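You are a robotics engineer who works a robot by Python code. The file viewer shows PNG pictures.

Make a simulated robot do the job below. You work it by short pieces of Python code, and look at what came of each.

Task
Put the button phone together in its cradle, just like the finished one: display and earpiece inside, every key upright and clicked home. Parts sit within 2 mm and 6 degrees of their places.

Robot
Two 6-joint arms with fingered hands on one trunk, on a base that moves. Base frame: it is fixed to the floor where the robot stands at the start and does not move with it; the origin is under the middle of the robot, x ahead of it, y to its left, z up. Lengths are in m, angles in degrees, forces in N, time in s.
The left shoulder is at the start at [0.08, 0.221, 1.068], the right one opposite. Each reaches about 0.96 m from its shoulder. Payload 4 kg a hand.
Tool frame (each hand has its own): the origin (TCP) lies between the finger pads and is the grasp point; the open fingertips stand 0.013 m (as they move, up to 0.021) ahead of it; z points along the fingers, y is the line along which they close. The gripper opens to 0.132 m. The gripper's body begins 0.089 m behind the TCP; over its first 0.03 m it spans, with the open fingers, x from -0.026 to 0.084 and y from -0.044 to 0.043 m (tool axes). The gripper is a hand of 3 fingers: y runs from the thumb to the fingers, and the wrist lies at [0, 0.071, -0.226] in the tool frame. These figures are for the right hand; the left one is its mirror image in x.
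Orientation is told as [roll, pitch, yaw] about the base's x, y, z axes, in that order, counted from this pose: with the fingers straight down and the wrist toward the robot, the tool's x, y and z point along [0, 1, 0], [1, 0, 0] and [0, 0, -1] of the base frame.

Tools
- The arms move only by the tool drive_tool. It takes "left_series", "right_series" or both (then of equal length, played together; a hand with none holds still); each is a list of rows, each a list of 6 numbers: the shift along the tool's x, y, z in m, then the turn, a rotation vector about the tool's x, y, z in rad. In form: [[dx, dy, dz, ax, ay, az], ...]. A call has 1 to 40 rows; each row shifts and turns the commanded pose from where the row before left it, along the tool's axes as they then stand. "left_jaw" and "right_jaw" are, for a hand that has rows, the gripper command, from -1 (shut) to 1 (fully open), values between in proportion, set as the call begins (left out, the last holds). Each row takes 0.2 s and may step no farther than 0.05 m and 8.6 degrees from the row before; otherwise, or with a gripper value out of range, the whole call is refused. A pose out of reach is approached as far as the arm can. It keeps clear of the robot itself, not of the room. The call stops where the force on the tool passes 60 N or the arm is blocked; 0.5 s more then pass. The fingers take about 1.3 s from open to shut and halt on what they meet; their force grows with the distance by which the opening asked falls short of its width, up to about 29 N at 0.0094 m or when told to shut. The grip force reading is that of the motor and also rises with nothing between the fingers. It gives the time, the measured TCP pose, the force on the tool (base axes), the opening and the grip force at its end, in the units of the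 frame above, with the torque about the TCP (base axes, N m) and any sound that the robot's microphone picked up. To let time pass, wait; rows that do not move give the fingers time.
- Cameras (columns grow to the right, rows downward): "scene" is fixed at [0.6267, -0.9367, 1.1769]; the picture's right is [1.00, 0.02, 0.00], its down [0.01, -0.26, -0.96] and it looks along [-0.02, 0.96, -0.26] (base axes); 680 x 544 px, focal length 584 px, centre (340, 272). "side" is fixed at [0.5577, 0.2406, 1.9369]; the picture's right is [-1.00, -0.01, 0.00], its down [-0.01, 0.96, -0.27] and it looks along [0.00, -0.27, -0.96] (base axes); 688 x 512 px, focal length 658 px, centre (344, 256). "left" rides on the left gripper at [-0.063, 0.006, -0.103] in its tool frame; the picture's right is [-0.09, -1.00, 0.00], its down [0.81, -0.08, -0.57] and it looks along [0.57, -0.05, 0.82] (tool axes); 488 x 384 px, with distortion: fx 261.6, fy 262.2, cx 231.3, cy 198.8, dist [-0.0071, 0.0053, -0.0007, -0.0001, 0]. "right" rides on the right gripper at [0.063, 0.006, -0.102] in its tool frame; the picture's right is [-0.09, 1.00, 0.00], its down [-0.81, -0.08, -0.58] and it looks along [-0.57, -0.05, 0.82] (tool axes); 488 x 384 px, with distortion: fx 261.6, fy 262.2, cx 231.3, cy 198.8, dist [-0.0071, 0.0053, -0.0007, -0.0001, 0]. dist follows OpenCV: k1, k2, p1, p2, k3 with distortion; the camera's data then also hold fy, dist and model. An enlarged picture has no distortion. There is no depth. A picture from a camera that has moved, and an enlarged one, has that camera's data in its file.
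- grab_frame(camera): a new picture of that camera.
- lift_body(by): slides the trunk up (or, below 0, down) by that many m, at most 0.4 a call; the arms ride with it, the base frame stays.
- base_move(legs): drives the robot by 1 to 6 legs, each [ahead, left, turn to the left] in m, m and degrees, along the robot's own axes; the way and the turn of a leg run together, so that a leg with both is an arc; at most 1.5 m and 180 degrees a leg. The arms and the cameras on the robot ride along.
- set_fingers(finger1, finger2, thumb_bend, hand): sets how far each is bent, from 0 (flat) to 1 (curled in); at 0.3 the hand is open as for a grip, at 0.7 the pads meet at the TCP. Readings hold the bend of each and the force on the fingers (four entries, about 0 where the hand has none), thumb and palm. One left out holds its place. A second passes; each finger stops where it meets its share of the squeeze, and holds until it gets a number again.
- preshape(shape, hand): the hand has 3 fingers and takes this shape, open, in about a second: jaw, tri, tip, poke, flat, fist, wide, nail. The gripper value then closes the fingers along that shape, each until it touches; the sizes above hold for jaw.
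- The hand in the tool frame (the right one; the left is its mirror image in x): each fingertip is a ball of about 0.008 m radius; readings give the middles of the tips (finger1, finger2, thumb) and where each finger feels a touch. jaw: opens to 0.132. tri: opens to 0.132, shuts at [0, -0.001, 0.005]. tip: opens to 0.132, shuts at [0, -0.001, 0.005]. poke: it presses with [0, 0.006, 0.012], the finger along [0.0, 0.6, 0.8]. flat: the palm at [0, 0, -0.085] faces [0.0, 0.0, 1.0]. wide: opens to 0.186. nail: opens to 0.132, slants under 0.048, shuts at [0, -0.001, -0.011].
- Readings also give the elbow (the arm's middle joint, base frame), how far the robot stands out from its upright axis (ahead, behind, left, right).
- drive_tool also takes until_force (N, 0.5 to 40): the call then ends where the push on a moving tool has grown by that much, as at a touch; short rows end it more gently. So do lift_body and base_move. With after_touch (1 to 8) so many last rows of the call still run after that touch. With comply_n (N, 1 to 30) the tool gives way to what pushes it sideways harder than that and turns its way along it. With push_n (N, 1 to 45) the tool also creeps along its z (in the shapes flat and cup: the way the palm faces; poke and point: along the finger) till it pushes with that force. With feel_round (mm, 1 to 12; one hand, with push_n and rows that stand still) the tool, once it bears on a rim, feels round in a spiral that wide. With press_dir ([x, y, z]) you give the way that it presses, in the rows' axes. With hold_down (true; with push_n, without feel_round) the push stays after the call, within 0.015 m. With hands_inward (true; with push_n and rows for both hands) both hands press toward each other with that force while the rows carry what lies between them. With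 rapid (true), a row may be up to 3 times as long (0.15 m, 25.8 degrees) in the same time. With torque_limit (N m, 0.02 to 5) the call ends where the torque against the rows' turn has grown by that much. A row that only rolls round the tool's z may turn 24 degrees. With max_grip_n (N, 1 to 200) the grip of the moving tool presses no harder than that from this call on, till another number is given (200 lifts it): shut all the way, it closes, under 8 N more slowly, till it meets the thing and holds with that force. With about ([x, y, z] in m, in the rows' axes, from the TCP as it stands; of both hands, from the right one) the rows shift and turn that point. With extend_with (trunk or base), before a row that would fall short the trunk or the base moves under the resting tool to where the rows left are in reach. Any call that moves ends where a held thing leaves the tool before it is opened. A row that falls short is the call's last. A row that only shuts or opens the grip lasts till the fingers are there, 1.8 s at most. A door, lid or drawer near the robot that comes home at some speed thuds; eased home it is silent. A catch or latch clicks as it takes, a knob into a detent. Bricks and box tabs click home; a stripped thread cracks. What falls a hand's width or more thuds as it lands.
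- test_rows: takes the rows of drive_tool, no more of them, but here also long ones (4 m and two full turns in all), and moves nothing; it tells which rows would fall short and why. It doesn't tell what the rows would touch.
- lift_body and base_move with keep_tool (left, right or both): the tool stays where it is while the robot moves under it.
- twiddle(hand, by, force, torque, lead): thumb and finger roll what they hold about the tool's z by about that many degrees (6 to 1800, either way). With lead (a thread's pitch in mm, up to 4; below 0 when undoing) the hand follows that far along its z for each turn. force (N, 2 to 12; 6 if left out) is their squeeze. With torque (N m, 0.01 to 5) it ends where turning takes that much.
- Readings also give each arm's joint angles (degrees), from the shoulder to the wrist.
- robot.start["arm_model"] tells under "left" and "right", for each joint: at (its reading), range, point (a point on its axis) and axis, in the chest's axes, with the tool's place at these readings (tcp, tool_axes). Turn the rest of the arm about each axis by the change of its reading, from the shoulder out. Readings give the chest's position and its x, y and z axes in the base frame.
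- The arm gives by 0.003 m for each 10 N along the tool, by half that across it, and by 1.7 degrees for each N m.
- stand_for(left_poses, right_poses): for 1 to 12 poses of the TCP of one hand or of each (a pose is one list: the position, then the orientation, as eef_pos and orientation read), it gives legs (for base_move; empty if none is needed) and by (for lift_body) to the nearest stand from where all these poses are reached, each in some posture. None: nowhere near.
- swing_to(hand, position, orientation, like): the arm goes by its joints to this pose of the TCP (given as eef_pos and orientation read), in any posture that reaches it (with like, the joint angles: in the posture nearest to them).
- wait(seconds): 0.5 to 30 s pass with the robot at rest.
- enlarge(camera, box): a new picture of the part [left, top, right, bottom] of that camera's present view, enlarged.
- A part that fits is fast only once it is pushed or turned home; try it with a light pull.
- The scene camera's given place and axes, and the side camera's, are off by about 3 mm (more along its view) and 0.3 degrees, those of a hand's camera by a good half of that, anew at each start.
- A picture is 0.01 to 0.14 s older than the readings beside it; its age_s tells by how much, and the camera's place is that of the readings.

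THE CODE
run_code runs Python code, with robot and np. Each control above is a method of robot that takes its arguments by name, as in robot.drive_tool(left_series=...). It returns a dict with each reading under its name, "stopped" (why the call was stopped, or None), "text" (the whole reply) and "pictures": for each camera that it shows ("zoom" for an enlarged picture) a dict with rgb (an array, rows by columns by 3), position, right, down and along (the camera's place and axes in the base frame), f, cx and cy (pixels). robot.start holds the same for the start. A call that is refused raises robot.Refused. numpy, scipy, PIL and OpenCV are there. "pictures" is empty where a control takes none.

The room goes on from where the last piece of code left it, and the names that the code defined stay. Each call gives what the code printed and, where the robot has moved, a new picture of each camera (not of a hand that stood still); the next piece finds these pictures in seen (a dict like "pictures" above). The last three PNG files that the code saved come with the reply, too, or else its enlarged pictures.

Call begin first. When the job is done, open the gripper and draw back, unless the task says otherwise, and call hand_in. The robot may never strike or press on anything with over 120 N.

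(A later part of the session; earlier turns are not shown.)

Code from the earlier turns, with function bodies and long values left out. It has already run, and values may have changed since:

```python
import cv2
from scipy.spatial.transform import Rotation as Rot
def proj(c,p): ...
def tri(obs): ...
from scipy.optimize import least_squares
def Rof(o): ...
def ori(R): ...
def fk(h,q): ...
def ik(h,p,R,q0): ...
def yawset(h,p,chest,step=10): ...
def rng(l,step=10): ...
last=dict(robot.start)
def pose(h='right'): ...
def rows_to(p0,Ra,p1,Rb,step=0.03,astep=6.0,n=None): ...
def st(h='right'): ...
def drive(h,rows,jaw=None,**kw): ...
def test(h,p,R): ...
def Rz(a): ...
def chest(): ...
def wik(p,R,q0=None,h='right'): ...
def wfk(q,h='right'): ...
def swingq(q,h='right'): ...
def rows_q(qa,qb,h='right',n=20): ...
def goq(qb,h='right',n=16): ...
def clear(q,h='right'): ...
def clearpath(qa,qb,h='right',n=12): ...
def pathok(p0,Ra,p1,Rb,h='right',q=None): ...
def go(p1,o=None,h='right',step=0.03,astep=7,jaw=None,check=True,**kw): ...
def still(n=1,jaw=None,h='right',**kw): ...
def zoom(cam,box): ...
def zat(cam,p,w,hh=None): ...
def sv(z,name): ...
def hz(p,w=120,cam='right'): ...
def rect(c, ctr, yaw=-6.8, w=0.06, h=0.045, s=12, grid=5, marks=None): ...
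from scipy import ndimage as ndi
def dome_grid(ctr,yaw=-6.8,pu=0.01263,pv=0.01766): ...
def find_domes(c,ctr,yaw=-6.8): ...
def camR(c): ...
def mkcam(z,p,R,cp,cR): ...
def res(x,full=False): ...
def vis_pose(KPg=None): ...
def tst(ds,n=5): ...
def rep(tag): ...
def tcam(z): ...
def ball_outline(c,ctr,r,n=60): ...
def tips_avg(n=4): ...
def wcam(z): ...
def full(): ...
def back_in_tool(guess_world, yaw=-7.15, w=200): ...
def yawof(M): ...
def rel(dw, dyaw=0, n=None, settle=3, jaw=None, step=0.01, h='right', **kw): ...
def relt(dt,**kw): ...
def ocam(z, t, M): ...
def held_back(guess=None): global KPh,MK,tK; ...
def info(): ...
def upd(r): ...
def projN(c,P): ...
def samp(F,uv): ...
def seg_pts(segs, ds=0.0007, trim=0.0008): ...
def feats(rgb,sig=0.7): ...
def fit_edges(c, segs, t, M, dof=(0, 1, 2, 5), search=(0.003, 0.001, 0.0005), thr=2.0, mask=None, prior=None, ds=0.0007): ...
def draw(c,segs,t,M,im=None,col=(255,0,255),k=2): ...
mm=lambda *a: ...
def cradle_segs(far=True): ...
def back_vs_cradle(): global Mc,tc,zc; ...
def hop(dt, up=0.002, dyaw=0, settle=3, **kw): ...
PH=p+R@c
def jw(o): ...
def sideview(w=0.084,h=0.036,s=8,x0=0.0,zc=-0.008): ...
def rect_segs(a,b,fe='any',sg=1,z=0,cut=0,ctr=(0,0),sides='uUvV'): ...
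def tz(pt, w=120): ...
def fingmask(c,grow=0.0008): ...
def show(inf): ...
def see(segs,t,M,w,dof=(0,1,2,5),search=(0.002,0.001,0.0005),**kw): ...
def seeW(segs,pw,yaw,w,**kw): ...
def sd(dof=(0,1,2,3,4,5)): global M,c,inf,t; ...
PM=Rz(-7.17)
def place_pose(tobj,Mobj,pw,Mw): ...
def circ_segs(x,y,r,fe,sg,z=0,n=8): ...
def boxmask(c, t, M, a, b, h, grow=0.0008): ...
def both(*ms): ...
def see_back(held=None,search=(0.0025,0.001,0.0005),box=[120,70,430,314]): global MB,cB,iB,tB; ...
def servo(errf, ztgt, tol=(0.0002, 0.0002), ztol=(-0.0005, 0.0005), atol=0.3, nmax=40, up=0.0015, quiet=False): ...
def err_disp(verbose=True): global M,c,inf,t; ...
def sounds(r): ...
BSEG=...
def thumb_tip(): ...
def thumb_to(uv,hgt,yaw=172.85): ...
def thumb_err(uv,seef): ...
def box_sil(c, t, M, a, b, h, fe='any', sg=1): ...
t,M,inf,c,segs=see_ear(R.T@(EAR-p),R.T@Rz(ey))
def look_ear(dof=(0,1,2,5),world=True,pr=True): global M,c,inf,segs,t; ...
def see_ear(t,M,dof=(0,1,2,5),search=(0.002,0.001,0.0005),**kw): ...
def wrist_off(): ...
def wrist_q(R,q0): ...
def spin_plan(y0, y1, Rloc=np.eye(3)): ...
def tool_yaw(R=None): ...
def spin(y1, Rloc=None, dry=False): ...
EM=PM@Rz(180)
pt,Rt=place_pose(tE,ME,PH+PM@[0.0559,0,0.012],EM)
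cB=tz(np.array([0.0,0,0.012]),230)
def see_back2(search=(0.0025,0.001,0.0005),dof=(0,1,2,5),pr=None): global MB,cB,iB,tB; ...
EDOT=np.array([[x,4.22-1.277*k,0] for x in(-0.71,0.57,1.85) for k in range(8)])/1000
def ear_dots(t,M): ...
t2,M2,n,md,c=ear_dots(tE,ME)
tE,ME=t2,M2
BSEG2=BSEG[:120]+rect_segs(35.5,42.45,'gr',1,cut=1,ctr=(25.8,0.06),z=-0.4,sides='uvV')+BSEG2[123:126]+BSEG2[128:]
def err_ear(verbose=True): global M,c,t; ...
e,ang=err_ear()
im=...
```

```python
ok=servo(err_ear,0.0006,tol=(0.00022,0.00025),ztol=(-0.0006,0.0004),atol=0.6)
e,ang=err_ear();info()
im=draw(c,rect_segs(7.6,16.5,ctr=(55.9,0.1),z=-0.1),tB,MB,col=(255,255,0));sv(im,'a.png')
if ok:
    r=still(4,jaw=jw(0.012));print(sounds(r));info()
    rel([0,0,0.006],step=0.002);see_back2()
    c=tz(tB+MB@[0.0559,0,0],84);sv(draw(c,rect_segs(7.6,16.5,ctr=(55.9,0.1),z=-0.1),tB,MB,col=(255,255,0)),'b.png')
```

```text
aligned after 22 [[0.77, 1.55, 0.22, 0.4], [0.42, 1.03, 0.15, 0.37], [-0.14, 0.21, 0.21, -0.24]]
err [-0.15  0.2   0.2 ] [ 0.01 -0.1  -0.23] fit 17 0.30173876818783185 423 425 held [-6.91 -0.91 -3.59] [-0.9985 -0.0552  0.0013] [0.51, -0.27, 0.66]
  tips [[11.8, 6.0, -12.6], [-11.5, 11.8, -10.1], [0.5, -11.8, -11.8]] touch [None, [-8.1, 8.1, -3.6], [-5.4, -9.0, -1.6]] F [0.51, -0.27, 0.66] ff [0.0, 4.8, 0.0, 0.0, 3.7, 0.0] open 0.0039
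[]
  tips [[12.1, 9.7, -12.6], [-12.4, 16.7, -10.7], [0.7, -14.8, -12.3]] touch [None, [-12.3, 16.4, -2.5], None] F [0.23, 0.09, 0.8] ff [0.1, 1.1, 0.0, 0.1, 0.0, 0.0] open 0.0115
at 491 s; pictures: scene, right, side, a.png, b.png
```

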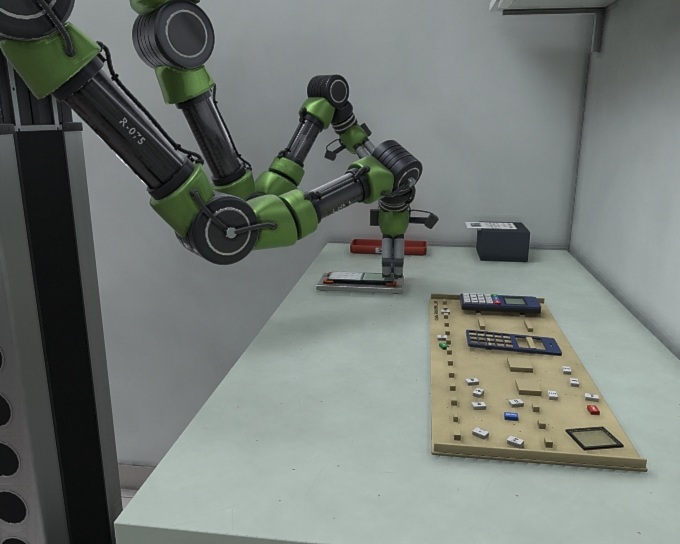

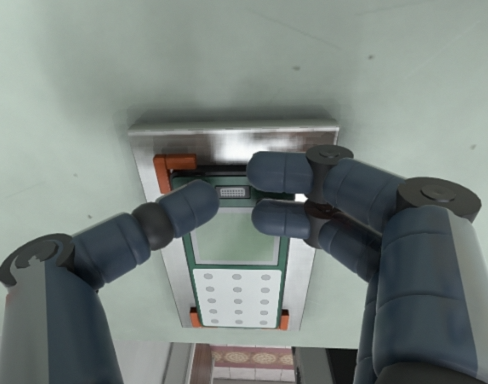

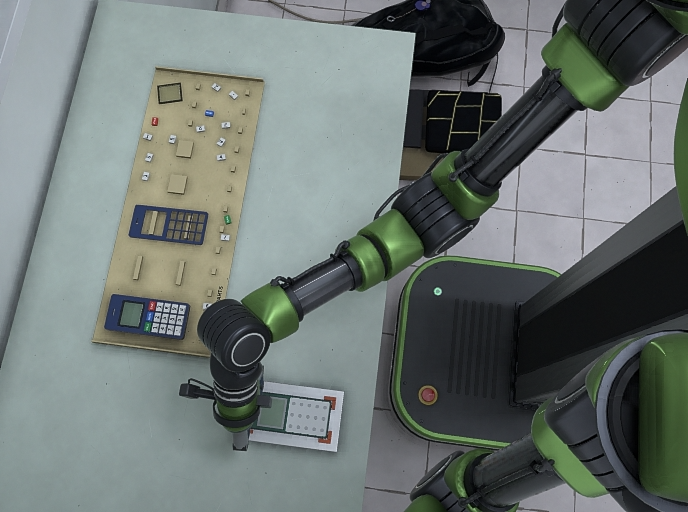

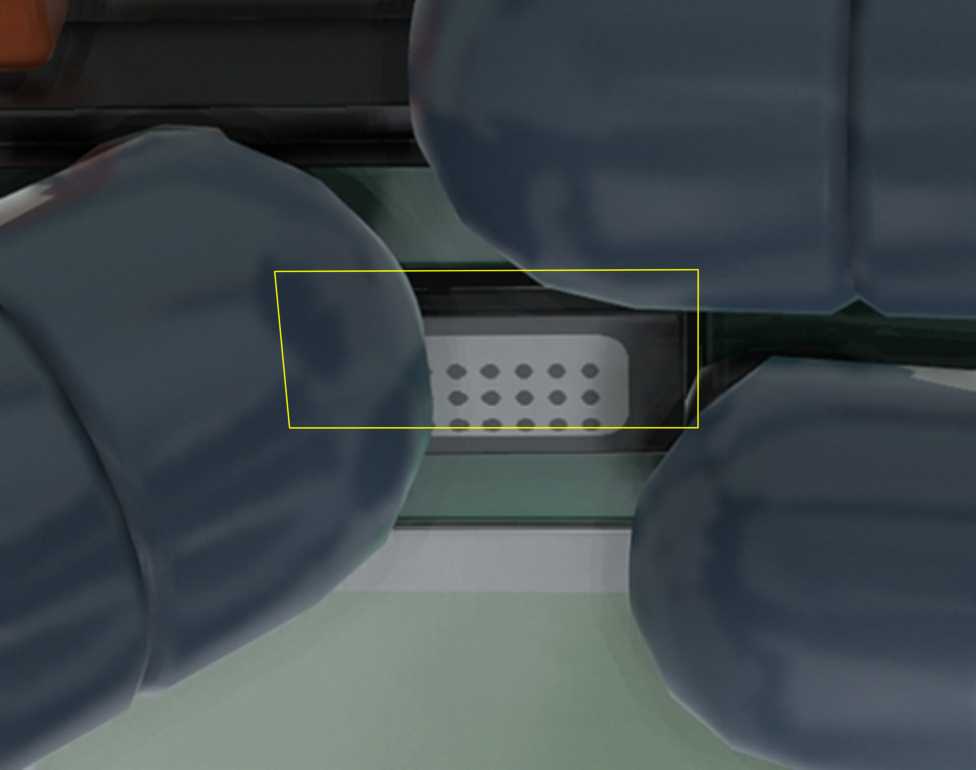

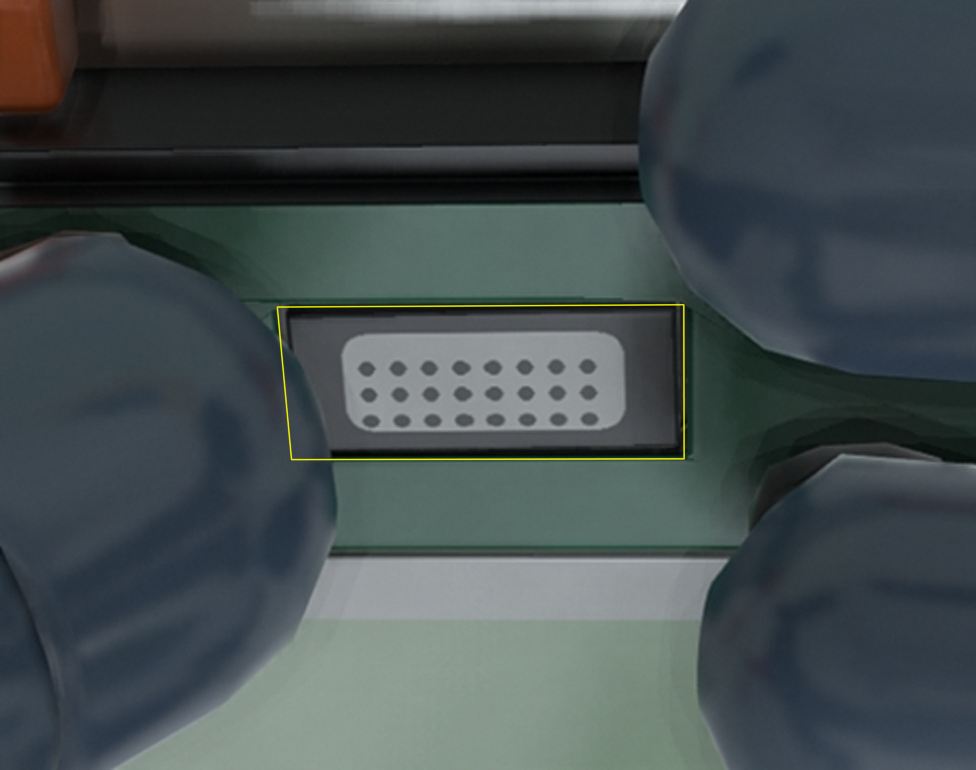

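```python
rel([0,0,0.035]);still(1,max_grip_n=200)
upd(robot.preshape(shape='jaw',hand='right'))
upd(robot.set_fingers(finger1=0.1,finger2=0.1,thumb_bend=0.38,hand='right'));upd(robot.wait(seconds=1.5));info()
thumb_to((0.0559,0),0.02,yaw=262.85);thumb_to((0.0559,0),0.005,yaw=262.85);still(3);info()
def see_back3():
    global tB,MB,cB,iB
    cB=tcam(zoom('right',[20,100,280,305]));p,R=pose();m=fingmask(cB,0.003)
    tB,MB,iB=fit_edges(cB,BSEG2,R.T@(PH-p),R.T@PM,search=(0.003,0.001,0.0005),mask=m);return tB,MB
e=thumb_err((0.0559,0),see_back3);print(e*1000,iB['inl'],iB['n'])
sv(draw(cB,BSEG2,tB,MB),'a.png');sv(zat('scene',PH+[0.05,0,0],100),'c.png')
```

```text
tips [[11.5, 95.0, -5.5], [-11.9, 94.7, -4.6], [-0.2, -61.7, 4.1]] touch [] F [-0.07, 0.02, 0.14] ff [0.0, 0.1, 0.0, 0.0, 0.0, 0.0] open 0.1424
  tips [[11.5, 95.0, -5.5], [-11.9, 94.7, -4.6], [-0.2, -61.7, 4.1]] touch [] F [-0.16, -0.43, -0.18] ff [0.0, 0.0, 0.0, 0.0, 0.0, 0.0] open 0.1424
[-0.2126  2.4826  6.0214] 621 672
at 499 s; pictures: scene, right, side, a.png, c.png
```

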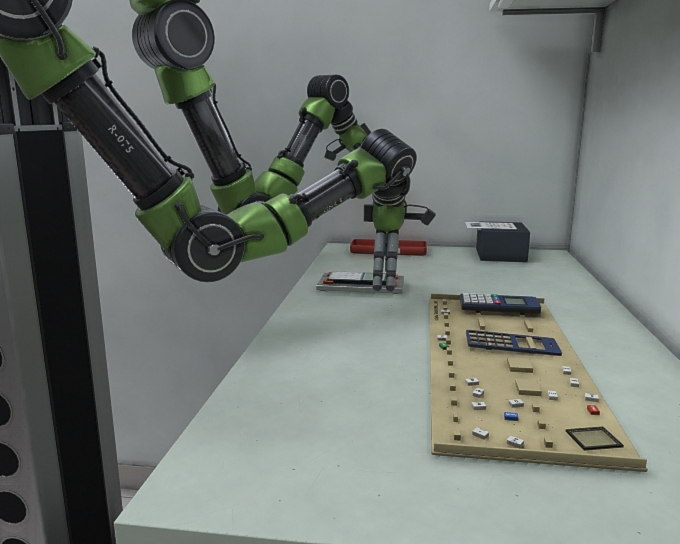

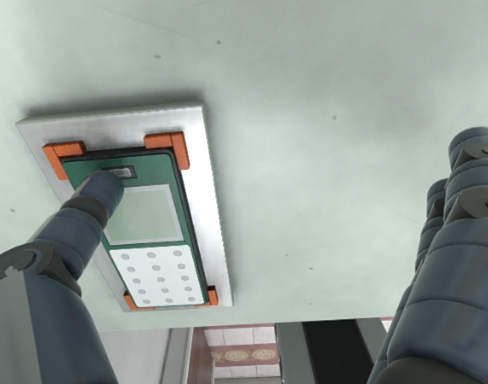

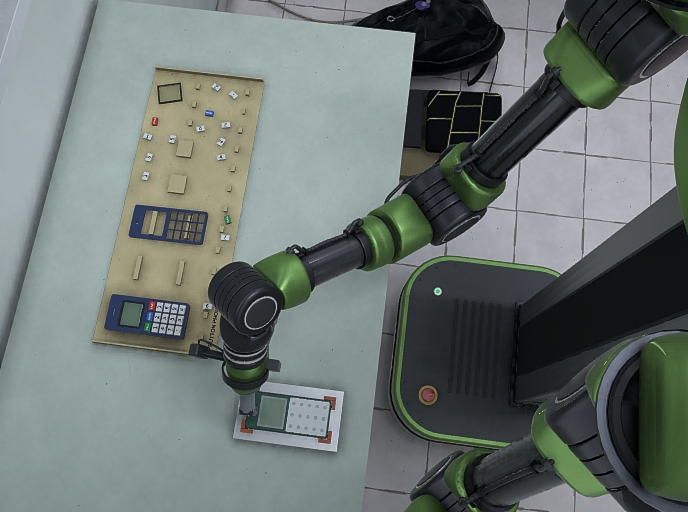

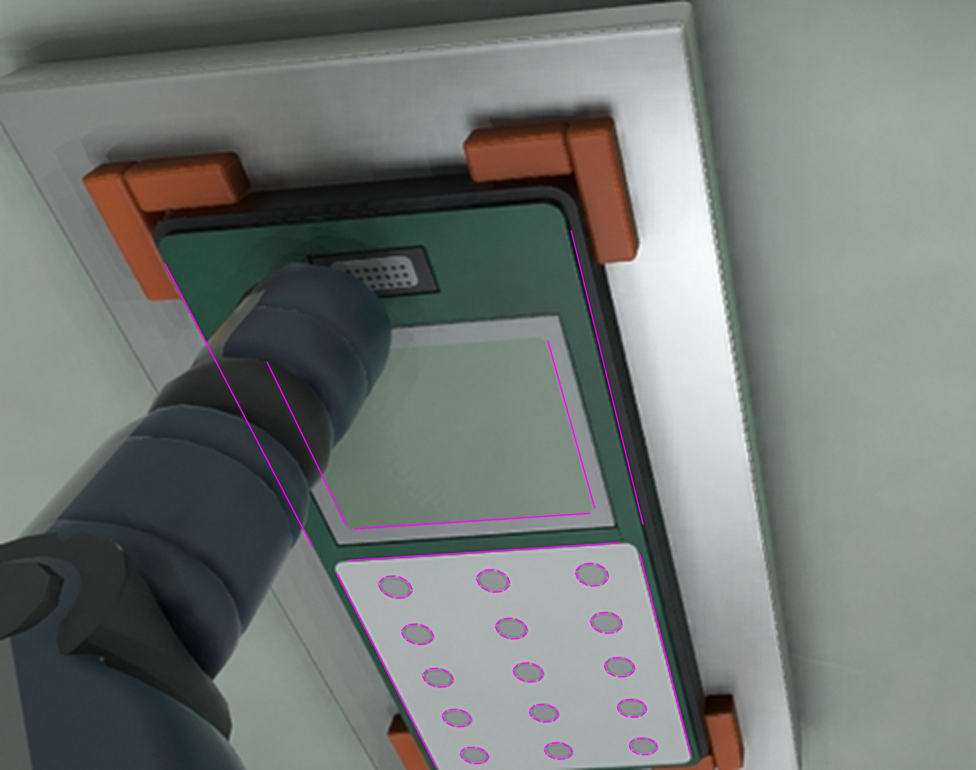

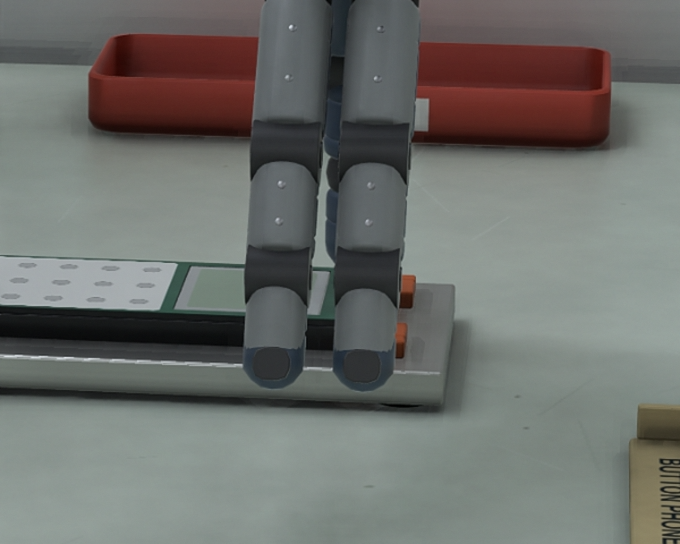

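```python
relt(-MB@(e-[0,0,0.002]));e=thumb_err((0.0559,0),see_back3);print(e*1000)
r=rel([0,0,-0.010],step=0.0007,settle=0,until_force=6);print(sounds(r),r['right_force'])
r=still(3);print(sounds(r));info();e=thumb_err((0.0559,0),see_back3);print(e*1000)
r=rel([0,0,0.012],step=0.004);print(sounds(r))
see_back3();c=tz(tB+MB@[0.0559,0,0],84);sv(draw(c,rect_segs(7.6,16.5,ctr=(55.9,0.1),z=-0.1),tB,MB,col=(255,255,0)),'b.png')
```

```text
[-0.7872 -0.9909  1.9059]
STOPPED stopped in row 12 (right hand): the force on the tool changed by as much as was asked; the commanded pose now lies on the row's line, as far along as the tool got
['heard: snap', "stopped in row 12 (right hand): the force on the tool changed by as much as was asked; the commanded pose now lies on the row's line, as far along as the tool got"] [0.0, 1.0, 0.7]
[]
  tips [[11.5, 95.0, -5.5], [-11.9, 94.7, -4.6], [1.3, -59.2, 3.9]] touch [None, None, [-1.4, -64.3, 11.9]] F [-0.05, 0.14, 1.19] ff [0.0, 0.0, 0.1, 0.1, 1.2, 0.0] open 0.1395
[-1.181  -3.1459 -0.7574]
[]
at 506 s; pictures: scene, right, side, b.png
```

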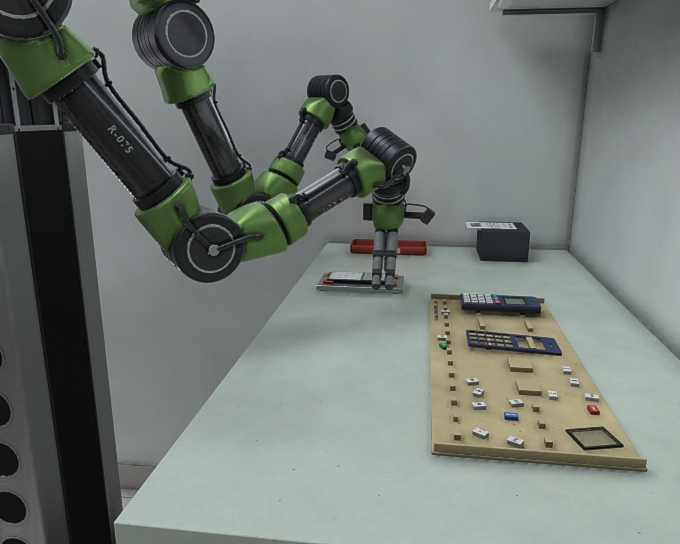

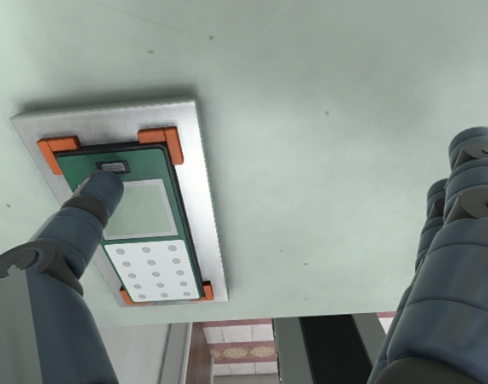

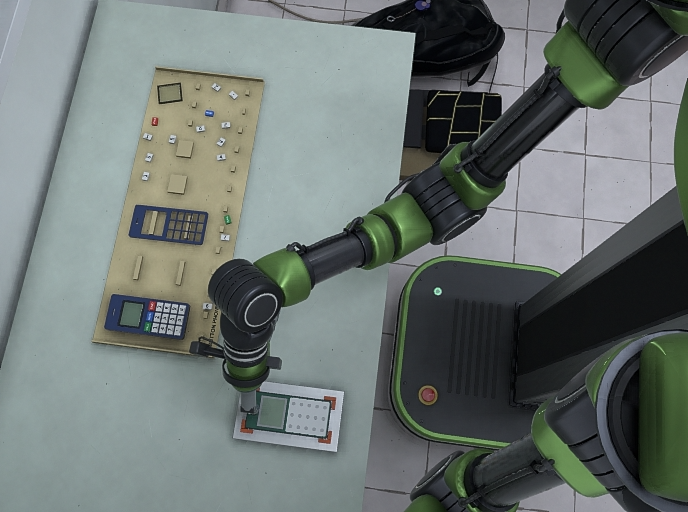

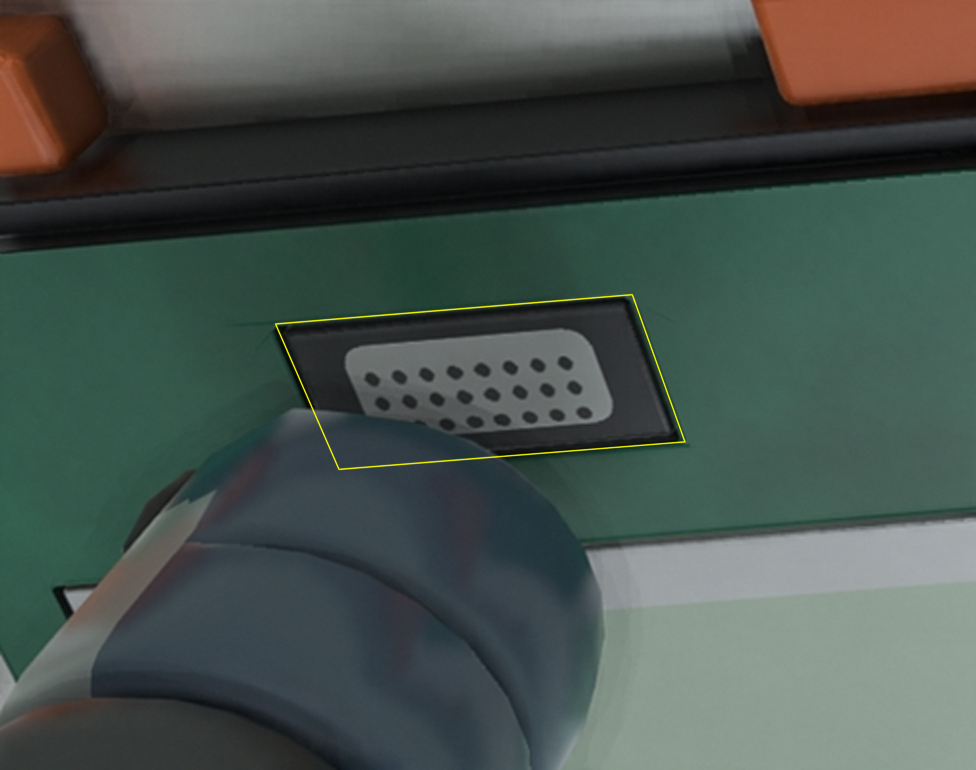

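```python
rel([0,0,0.03]);upd(robot.preshape(shape='nail',hand='right'))
COV=np.array([0.8655,-0.118,0.8525])
go([0.76,0.0,0.92],262.85);go(COV+[0.0,0,0.04],262.85);still(3);st()
def hole_segs(c,t,M,a,b,ctr,hid=('br',-1),wall=('L',1),cut=0.3):
    # rim of a hole in a plate; normals point out of the hole
    o=M.T@(c['position']-t)*1000;S_=[]
    for sd_,wallvis in (('u',o[0]>ctr[0]-a/2),('U',o[0]<ctr[0]+a/2),('v',o[1]>ctr[1]-b/2),('V',o[1]<ctr[1]+b/2)):
        if wallvis:
            if wall: S_+=rect_segs(a,b,wall[0],-wall[1],ctr=ctr,sides=sd_,cut=cut)
        elif hid: S_+=rect_segs(a,b,*hid,ctr=ctr,sides=sd_,cut=cut)
    return S_
HW,HL=10.6,15.6;WW,WL=38.6,44.6;WU=25.8
def cover_segs(c,t,M,wall=('L',1),skip=()):
    S_=[]
    for i in range(-2,3):
        for j in (-1,0,1):
            if (i,j) not in skip:S_+=hole_segs(c,t,M,HW,HL,(-31.25+12.6*i,17.6*j),wall=wall)
    return S_+hole_segs(c,t,M,WW,WL,(WU,0),wall=wall)
p,R=pose();c=tz(R.T@(COV-p),280)
t,M=R.T@(COV-p),R.T@Rz(-6.3)@Rot.from_euler('y',3,degrees=True).as_matrix()
segs=cover_segs(c,t,M,wall=None);t,M,inf=fit_edges(c,segs,t,M,dof=(0,1,5),search=(0.003,0.002),mask=fingmask(c))
segs=cover_segs(c,t,M);t,M,inf=fit_edges(c,segs,t,M,dof=range(6),search=(0.001,0.0007,0.0005),mask=fingmask(c))
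print(p+R@t,(R@M).round(4),show(inf))
sv(draw(c,segs,t,M),'a.png');sv(rect(ocam(c,t,M),[0,0,0],yaw=0,w=0.14,h=0.07,s=9),'b.png')
```

```text
t=511.7 right pos [0.8658, -0.1193, 0.8928] ori [0.5, -0.2, -97.4] F [-0.2, -0.3, -0.6] open 0.1319 grip 0.0 q [-9.2, 41.7, 0.0, 64.7, 39.5, -96.1, 107.3] stopped None
[ 0.8671 -0.1176  0.8526] [[ 0.9912  0.1251  0.0442]
 [-0.1251  0.9921 -0.0045]
 [-0.0444 -0.0011  0.999 ]] {'n': 1124, 'N': 1142, 'med': 0.31, 'inl': 867, 'per': {0: (-0.06, 19), 1: (-0.37, 19), 2: (0.12, 12), 3: (-0.1, 12), 4: (-0.06, 19), 5: (-0.39, 19), 6: (-0.03, 8), 7: (0.06, 12), 8: (-0.05, 19), 9: (-0.41, 19), 10: (-0.1, 12), 11: (0.08, 12), 12: (-0.07, 19), 13: (-0.27, 19), 14: (0.03, 12), 15: (-0.1, 12), 16: (-0.05, 19), 17: (-0.34, 19), 18: (-0.01, 11), 19: (0.06, 12), 20: (-0.05, 19), 21: (-0.29, 19), 22: (-0.09, 12), 23: (-0.07, 12), 24: (-0.12, 19), 25: (-0.57, 19), 26: (-0.09, 11), 27: (-0.3, 11), 28: (-0.12, 19), 29: (-0.59, 19), 30: (-0.23, 8), 31: (-0.15, 11), 32: (-0.09, 19), 33: (-0.58, 19), 34: (-0.26, 11), 35: (-0.08, 11), 36: (-0.07, 19), 37: (-0.15, 19), 38: (-0.13, 11), 39: (-0.06, 11), 40: (-0.05, 19), 41: (-0.12, 19), 42: (-0.1, 11), 43: (0.03, 11), 44: (-0.05, 19), 45: (-0.17, 19), 46: (-0.12, 11), 47: (-0.16, 11), 48: (-0.02, 19), 49: (-0.04, 19), 50: (-0.22, 12), 51: (-0.06, 12), 52: (-0.0, 19), 53: (-0.15, 19), 54: (-0.18, 8), 55: (0.02, 12), 56: (0.01, 19), 57: (-0.16, 19), 58: (-0.15, 12), 59: (-0.15, 12), 60: (-0.34, 60), 61: (0.04, 60), 62: (-0.01, 46), 63: (-0.04, 52)}}
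at 512 s; pictures: scene, right, side, a.png, b.png
```

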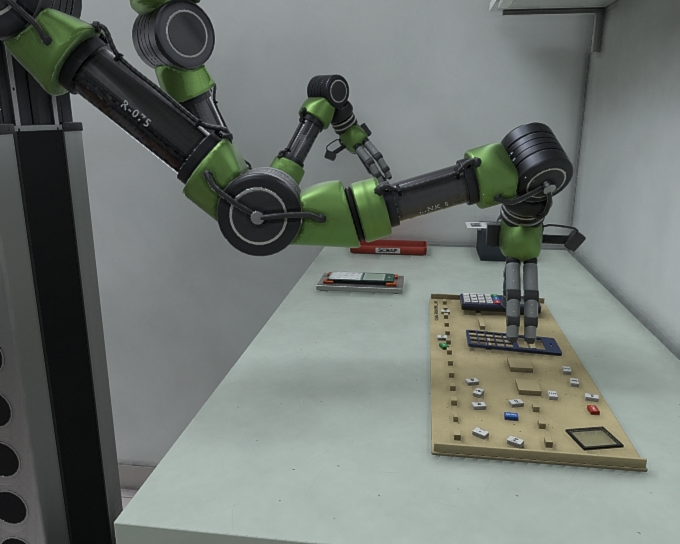

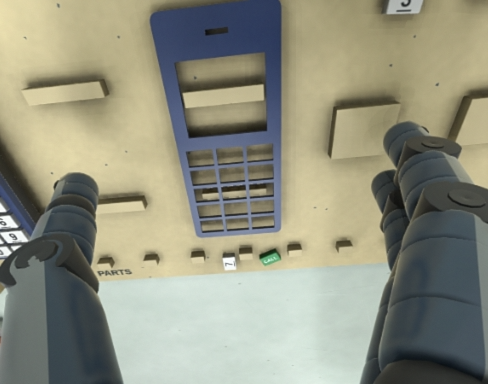

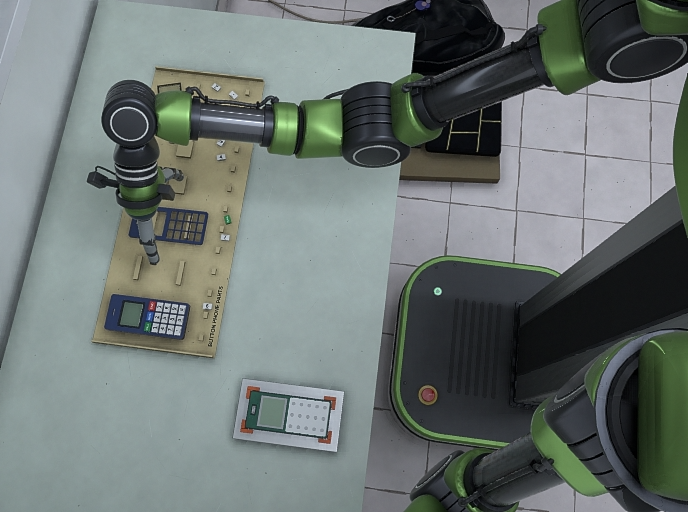

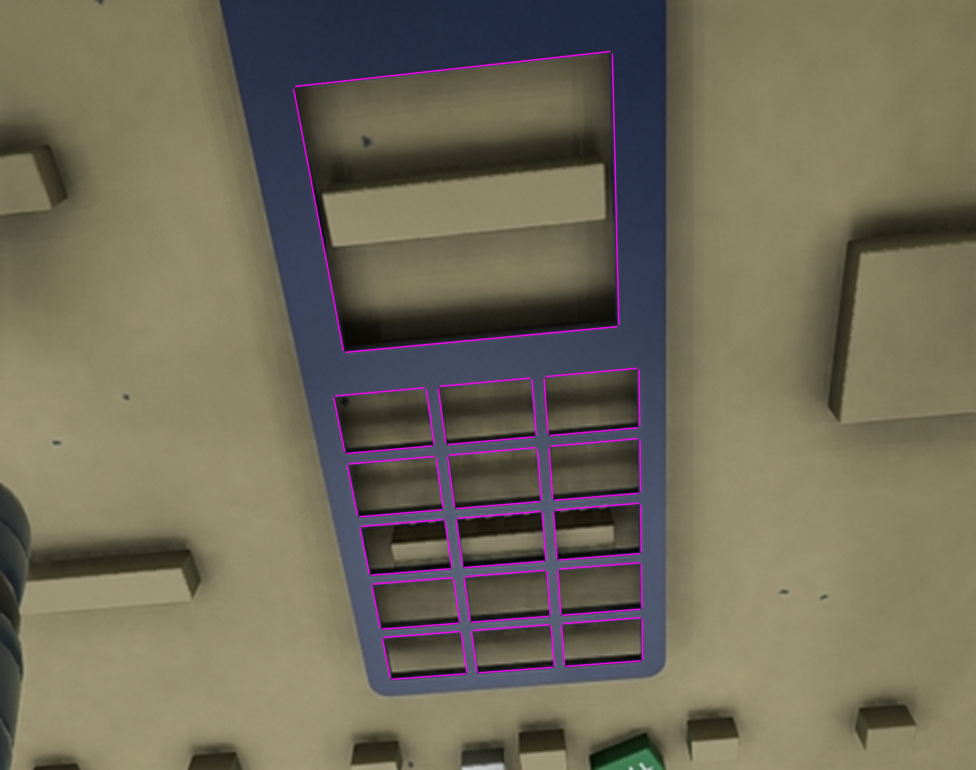

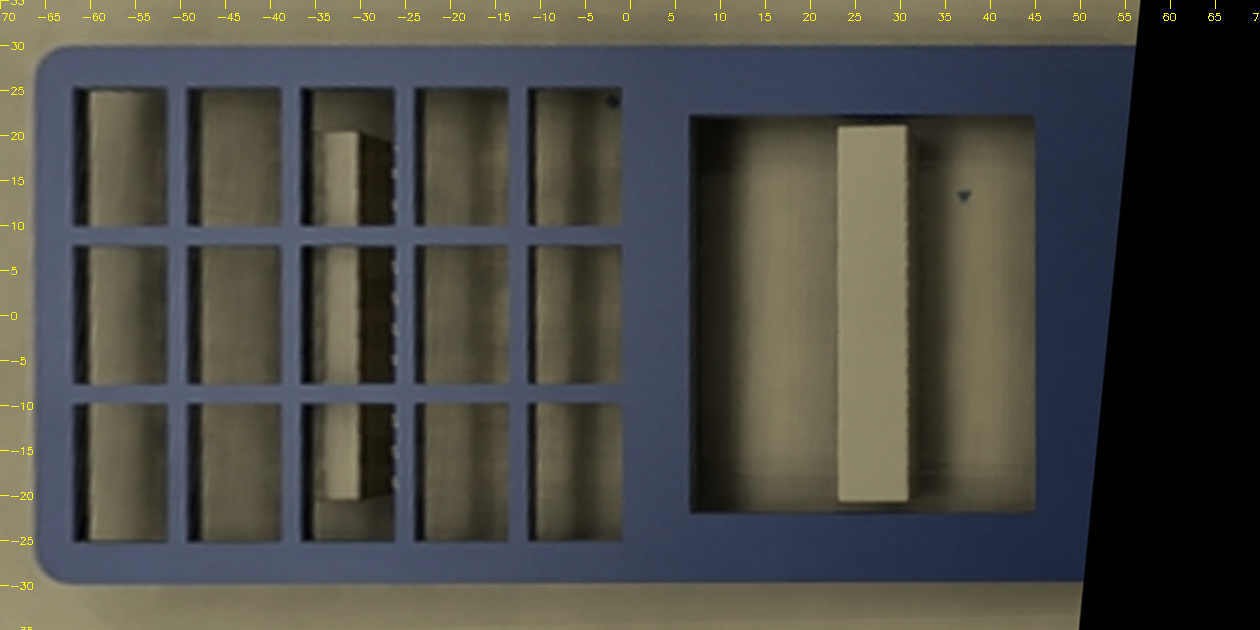

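```python
COV=p+R@t;COM=R@M
for o in (0.054,0.0475,0.051,0.046,0.0495):
    still(4,jaw=jw(o));print(o,last['right_opening'],(np.array(last['right_fingertips'])*1000).round(1).tolist())
def see_cover(t,M,w=230,dof=range(6),search=(0.002,0.001,0.0005),wall=('L',1),off=(0,0,0)):
    c=tz(t+M@np.array(off),w);segs=cover_segs(c,t,M,wall=wall)+rect_segs(131,59.7,'br',1,sides='vV',cut=6)
    t,M,inf=fit_edges(c,segs,t,M,dof=dof,search=search,mask=fingmask(c,0.0015),ds=0.001);return t,M,inf,c,segs
TC=np.array([[1,0,0],[0,-1,0],[0,0,-1.]])   # cover axes in the tool frame
pt,Rt=place_pose(np.array([0.0,-0.0023,0.004]),TC,COV,COM);go(pt,Rt,step=0.008);still(3)
p,R=pose();t,M,inf,c,segs=see_cover(R.T@(COV-p),R.T@COM);print(t*1000,np.degrees(Rot.from_matrix(TC.T@M).as_rotvec()),inf['inl'],inf['n']);st()
sv(draw(c,segs,t,M),'a.png')
```

```text
0.054 0.0537 [[11.7, 35.2, -7.8], [-12.5, 35.3, -7.5], [0.2, -35.7, -8.5]]
0.0475 0.0478 [[11.4, 31.5, -10.3], [-12.5, 31.3, -10.8], [0.2, -33.2, -12.4]]
0.051 0.0503 [[12.6, 33.9, -9.0], [-12.1, 34.0, -8.6], [0.2, -34.4, -10.2]]
0.046 0.0456 [[11.2, 31.3, -11.6], [-11.4, 31.6, -11.0], [0.6, -32.1, -12.3]]
0.0495 0.0495 [[12.0, 32.7, -9.9], [-12.6, 32.9, -10.4], [0.3, -33.3, -11.1]]
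[-1.5415 -3.1664  5.3152] [0.1126 0.2779 0.2953] 656 848
t=521.7 right pos [0.8669, -0.1204, 0.8576] ori [-2.6, -0.1, -97.5] F [0.0, -1.1, -0.3] open 0.0495 grip 0.1 q [-8.9, 43.8, 0.0, 54.8, 39.8, -92.6, 104.1] stopped None
at 522 s; pictures: scene, right, side, a.png
```

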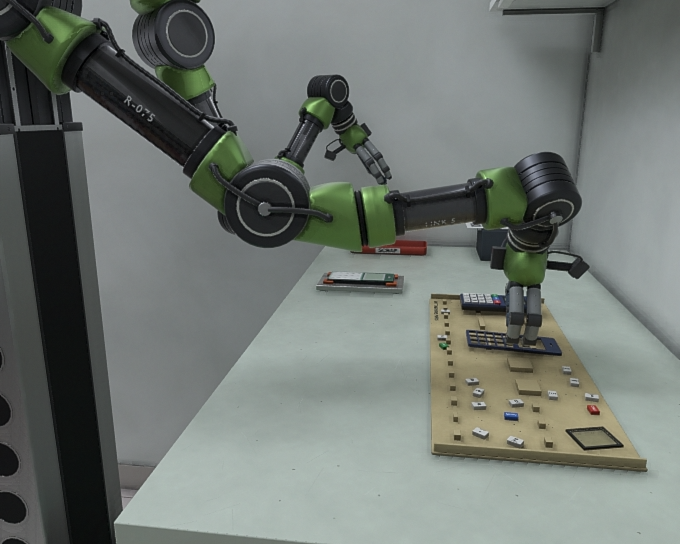

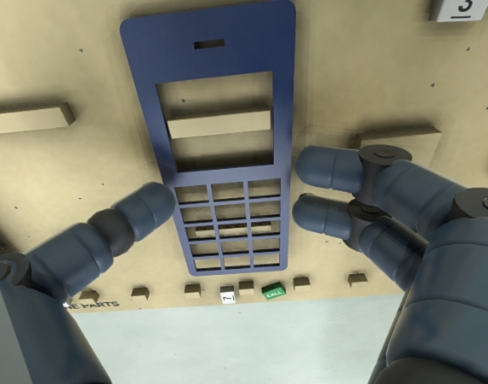

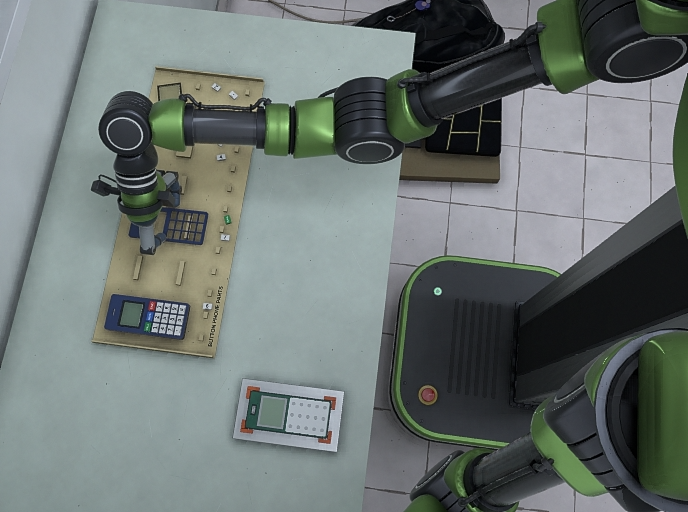

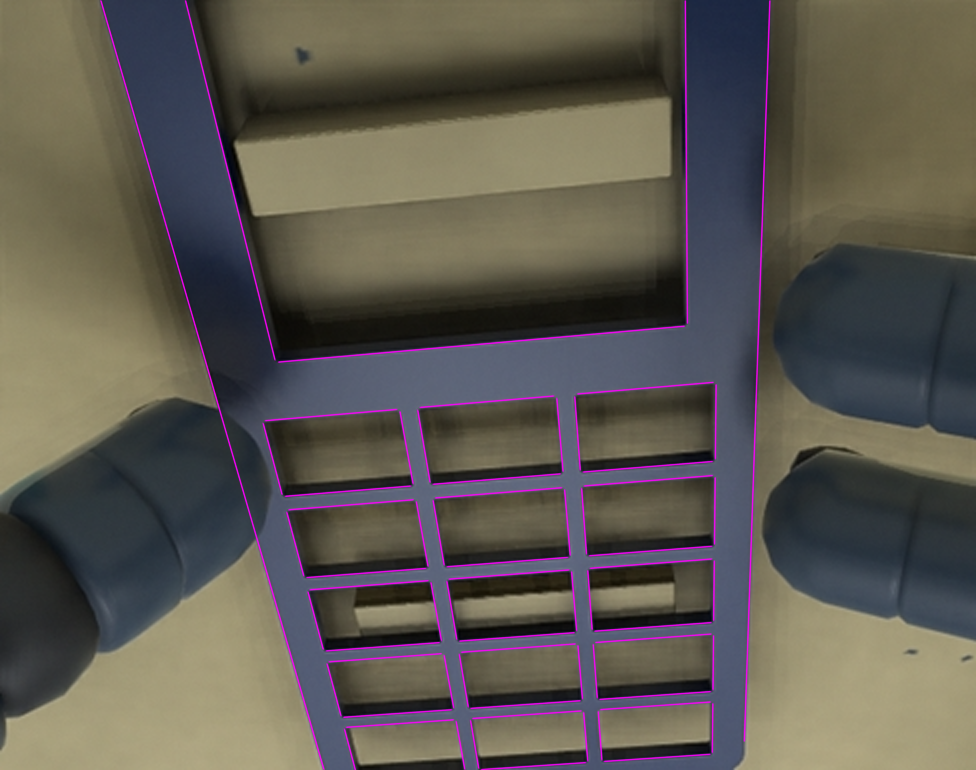

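```python
def sc(pr=True,dof=range(6),world=True):
    global t,M,inf,c,segs
    p,R=pose()
    if world:t,M=R.T@(COV-p),R.T@COM
    t,M,inf,c,segs=see_cover(t,M,dof=dof)
    if pr:print('cover',(t*1000).round(2),np.degrees(Rot.from_matrix(TC.T@M).as_rotvec()).round(2),inf['inl'],inf['n'])
relt(t-[0,-0.0021,0.001],step=0.003);sc()
for i in range(8):
    if abs(t[1]+0.0021)<0.0006: 
        r=relt([0,0,t[2]+0.0030],step=0.001,until_force=3);still(2);sc();info()
        if abs(t[1]+0.0021)<0.0009 and t[2]<-0.0025:break
        relt([0,0.5*(t[1]+0.0021),t[2]-0.001]);sc()
    else: hop(np.array([0,0.6*(t[1]+0.0021),0.5*(t[2]-0.001)]));sc()
sv(draw(c,segs,t,M),'a.png')
```

```text
cover [-0.11 -1.95  0.88] [0.11 0.29 0.29] 649 848
cover [ 0.2  -2.41 -3.35] [-2.26 -0.07  0.37] 639 825
  tips [[12.0, 32.7, -9.9], [-12.1, 33.2, -10.0], [0.3, -33.3, -11.1]] touch [None, None, [-0.4, -32.0, -2.2]] F [-0.34, 0.29, 1.7] ff [0.1, 0.1, 0.0, 0.0, 1.4, 0.0] open 0.0495
at 525 s; pictures: scene, right, side, a.png
```

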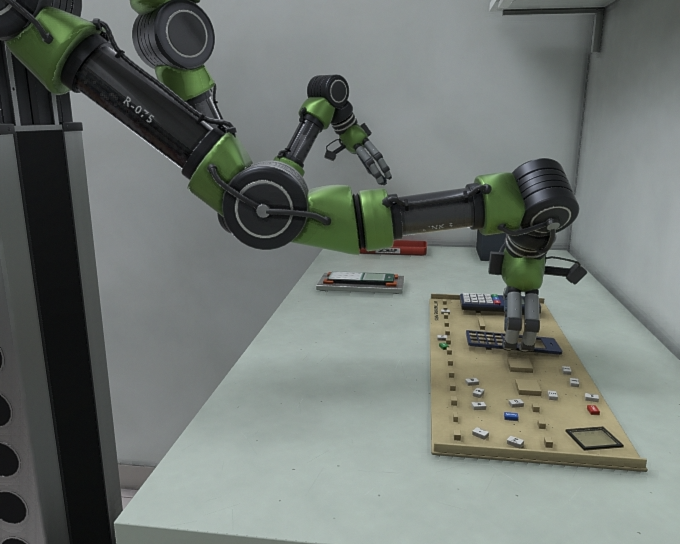

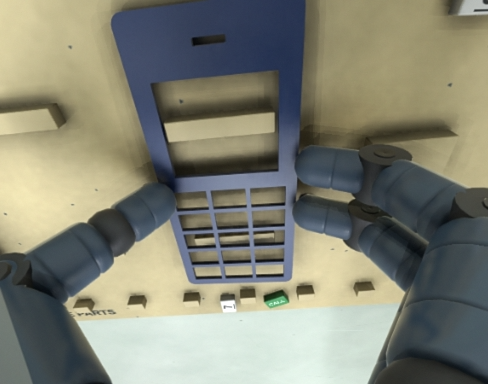

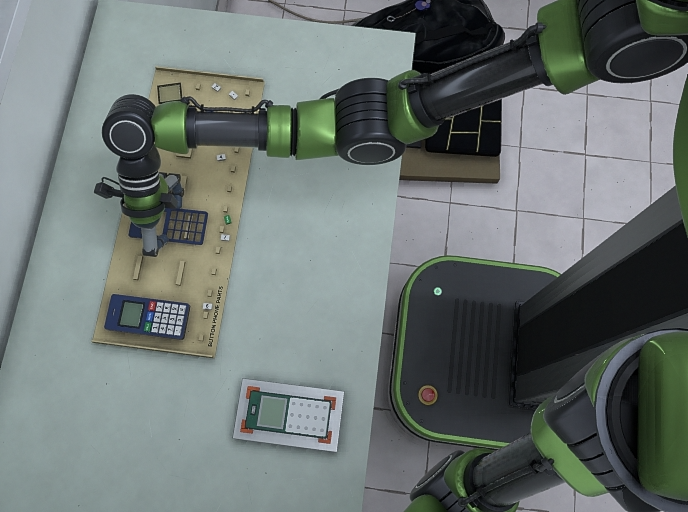

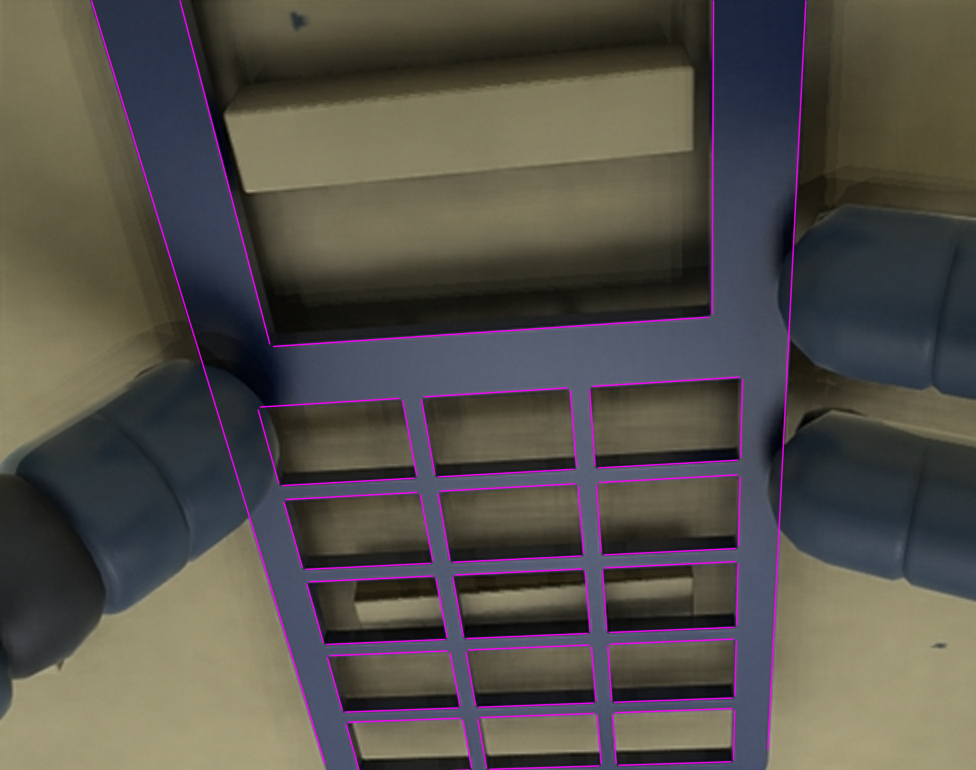

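```python
still(6,jaw=-1,max_grip_n=6);sc(world=False);info()
for d in (0.002,0.002,0.004):
    r=rel([0,0,d],step=0.001);sc(world=False);info()
    if r['stopped'] or last['right_finger forces'][4]<1.5:break
sv(draw(c,segs,t,M),'a.png');sv(zat('scene',COV,110),'c.png')
```

```text
cover [ 0.17 -1.75 -3.53] [-1.24  0.02  0.31] 612 790
  tips [[11.6, 32.0, -10.9], [-12.4, 31.8, -11.4], [-0.2, -31.6, -12.0]] touch [[8.6, 28.2, -2.9], [-13.3, 28.5, -2.2], [2.0, -31.6, -2.0]] F [0.25, 0.44, 0.94] ff [2.6, 2.9, 0.0, 0.0, 5.7, 0.0] open 0.0466
cover [ 0.18 -1.71 -3.54] [-1.2  -0.07  0.28] 625 809
  tips [[11.6, 32.0, -10.9], [-12.4, 31.8, -11.4], [-0.2, -31.6, -12.0]] touch [[9.0, 27.9, -3.2], [-12.6, 28.2, -3.0], [1.5, -31.6, -2.2]] F [0.48, 0.01, -0.04] ff [2.5, 2.8, 0.0, 0.1, 5.7, 0.0] open 0.0466
cover [ 0.12 -1.71 -3.54] [-1.23 -0.14  0.27] 697 809
  tips [[11.6, 32.0, -10.9], [-12.4, 31.8, -11.4], [-0.2, -31.6, -12.0]] touch [[9.8, 27.8, -3.1], [-14.0, 28.4, -3.5], [2.2, -32.1, -1.5]] F [0.0, -0.07, -0.35] ff [2.6, 2.8, 0.0, 0.1, 5.7, 0.0] open 0.0466
cover [ 0.12 -1.71 -3.51] [-1.22 -0.13  0.27] 681 803
  tips [[11.6, 32.0, -10.9], [-12.4, 31.8, -11.4], [-0.2, -31.6, -12.0]] touch [[8.8, 27.6, -2.6], [-12.7, 27.6, -3.0], [2.3, -31.9, -1.6]] F [0.01, 0.24, 0.14] ff [2.5, 2.7, 0.1, 0.0, 5.8, 0.0] open 0.0466
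at 530 s; pictures: scene, right, side, a.png, c.png
```

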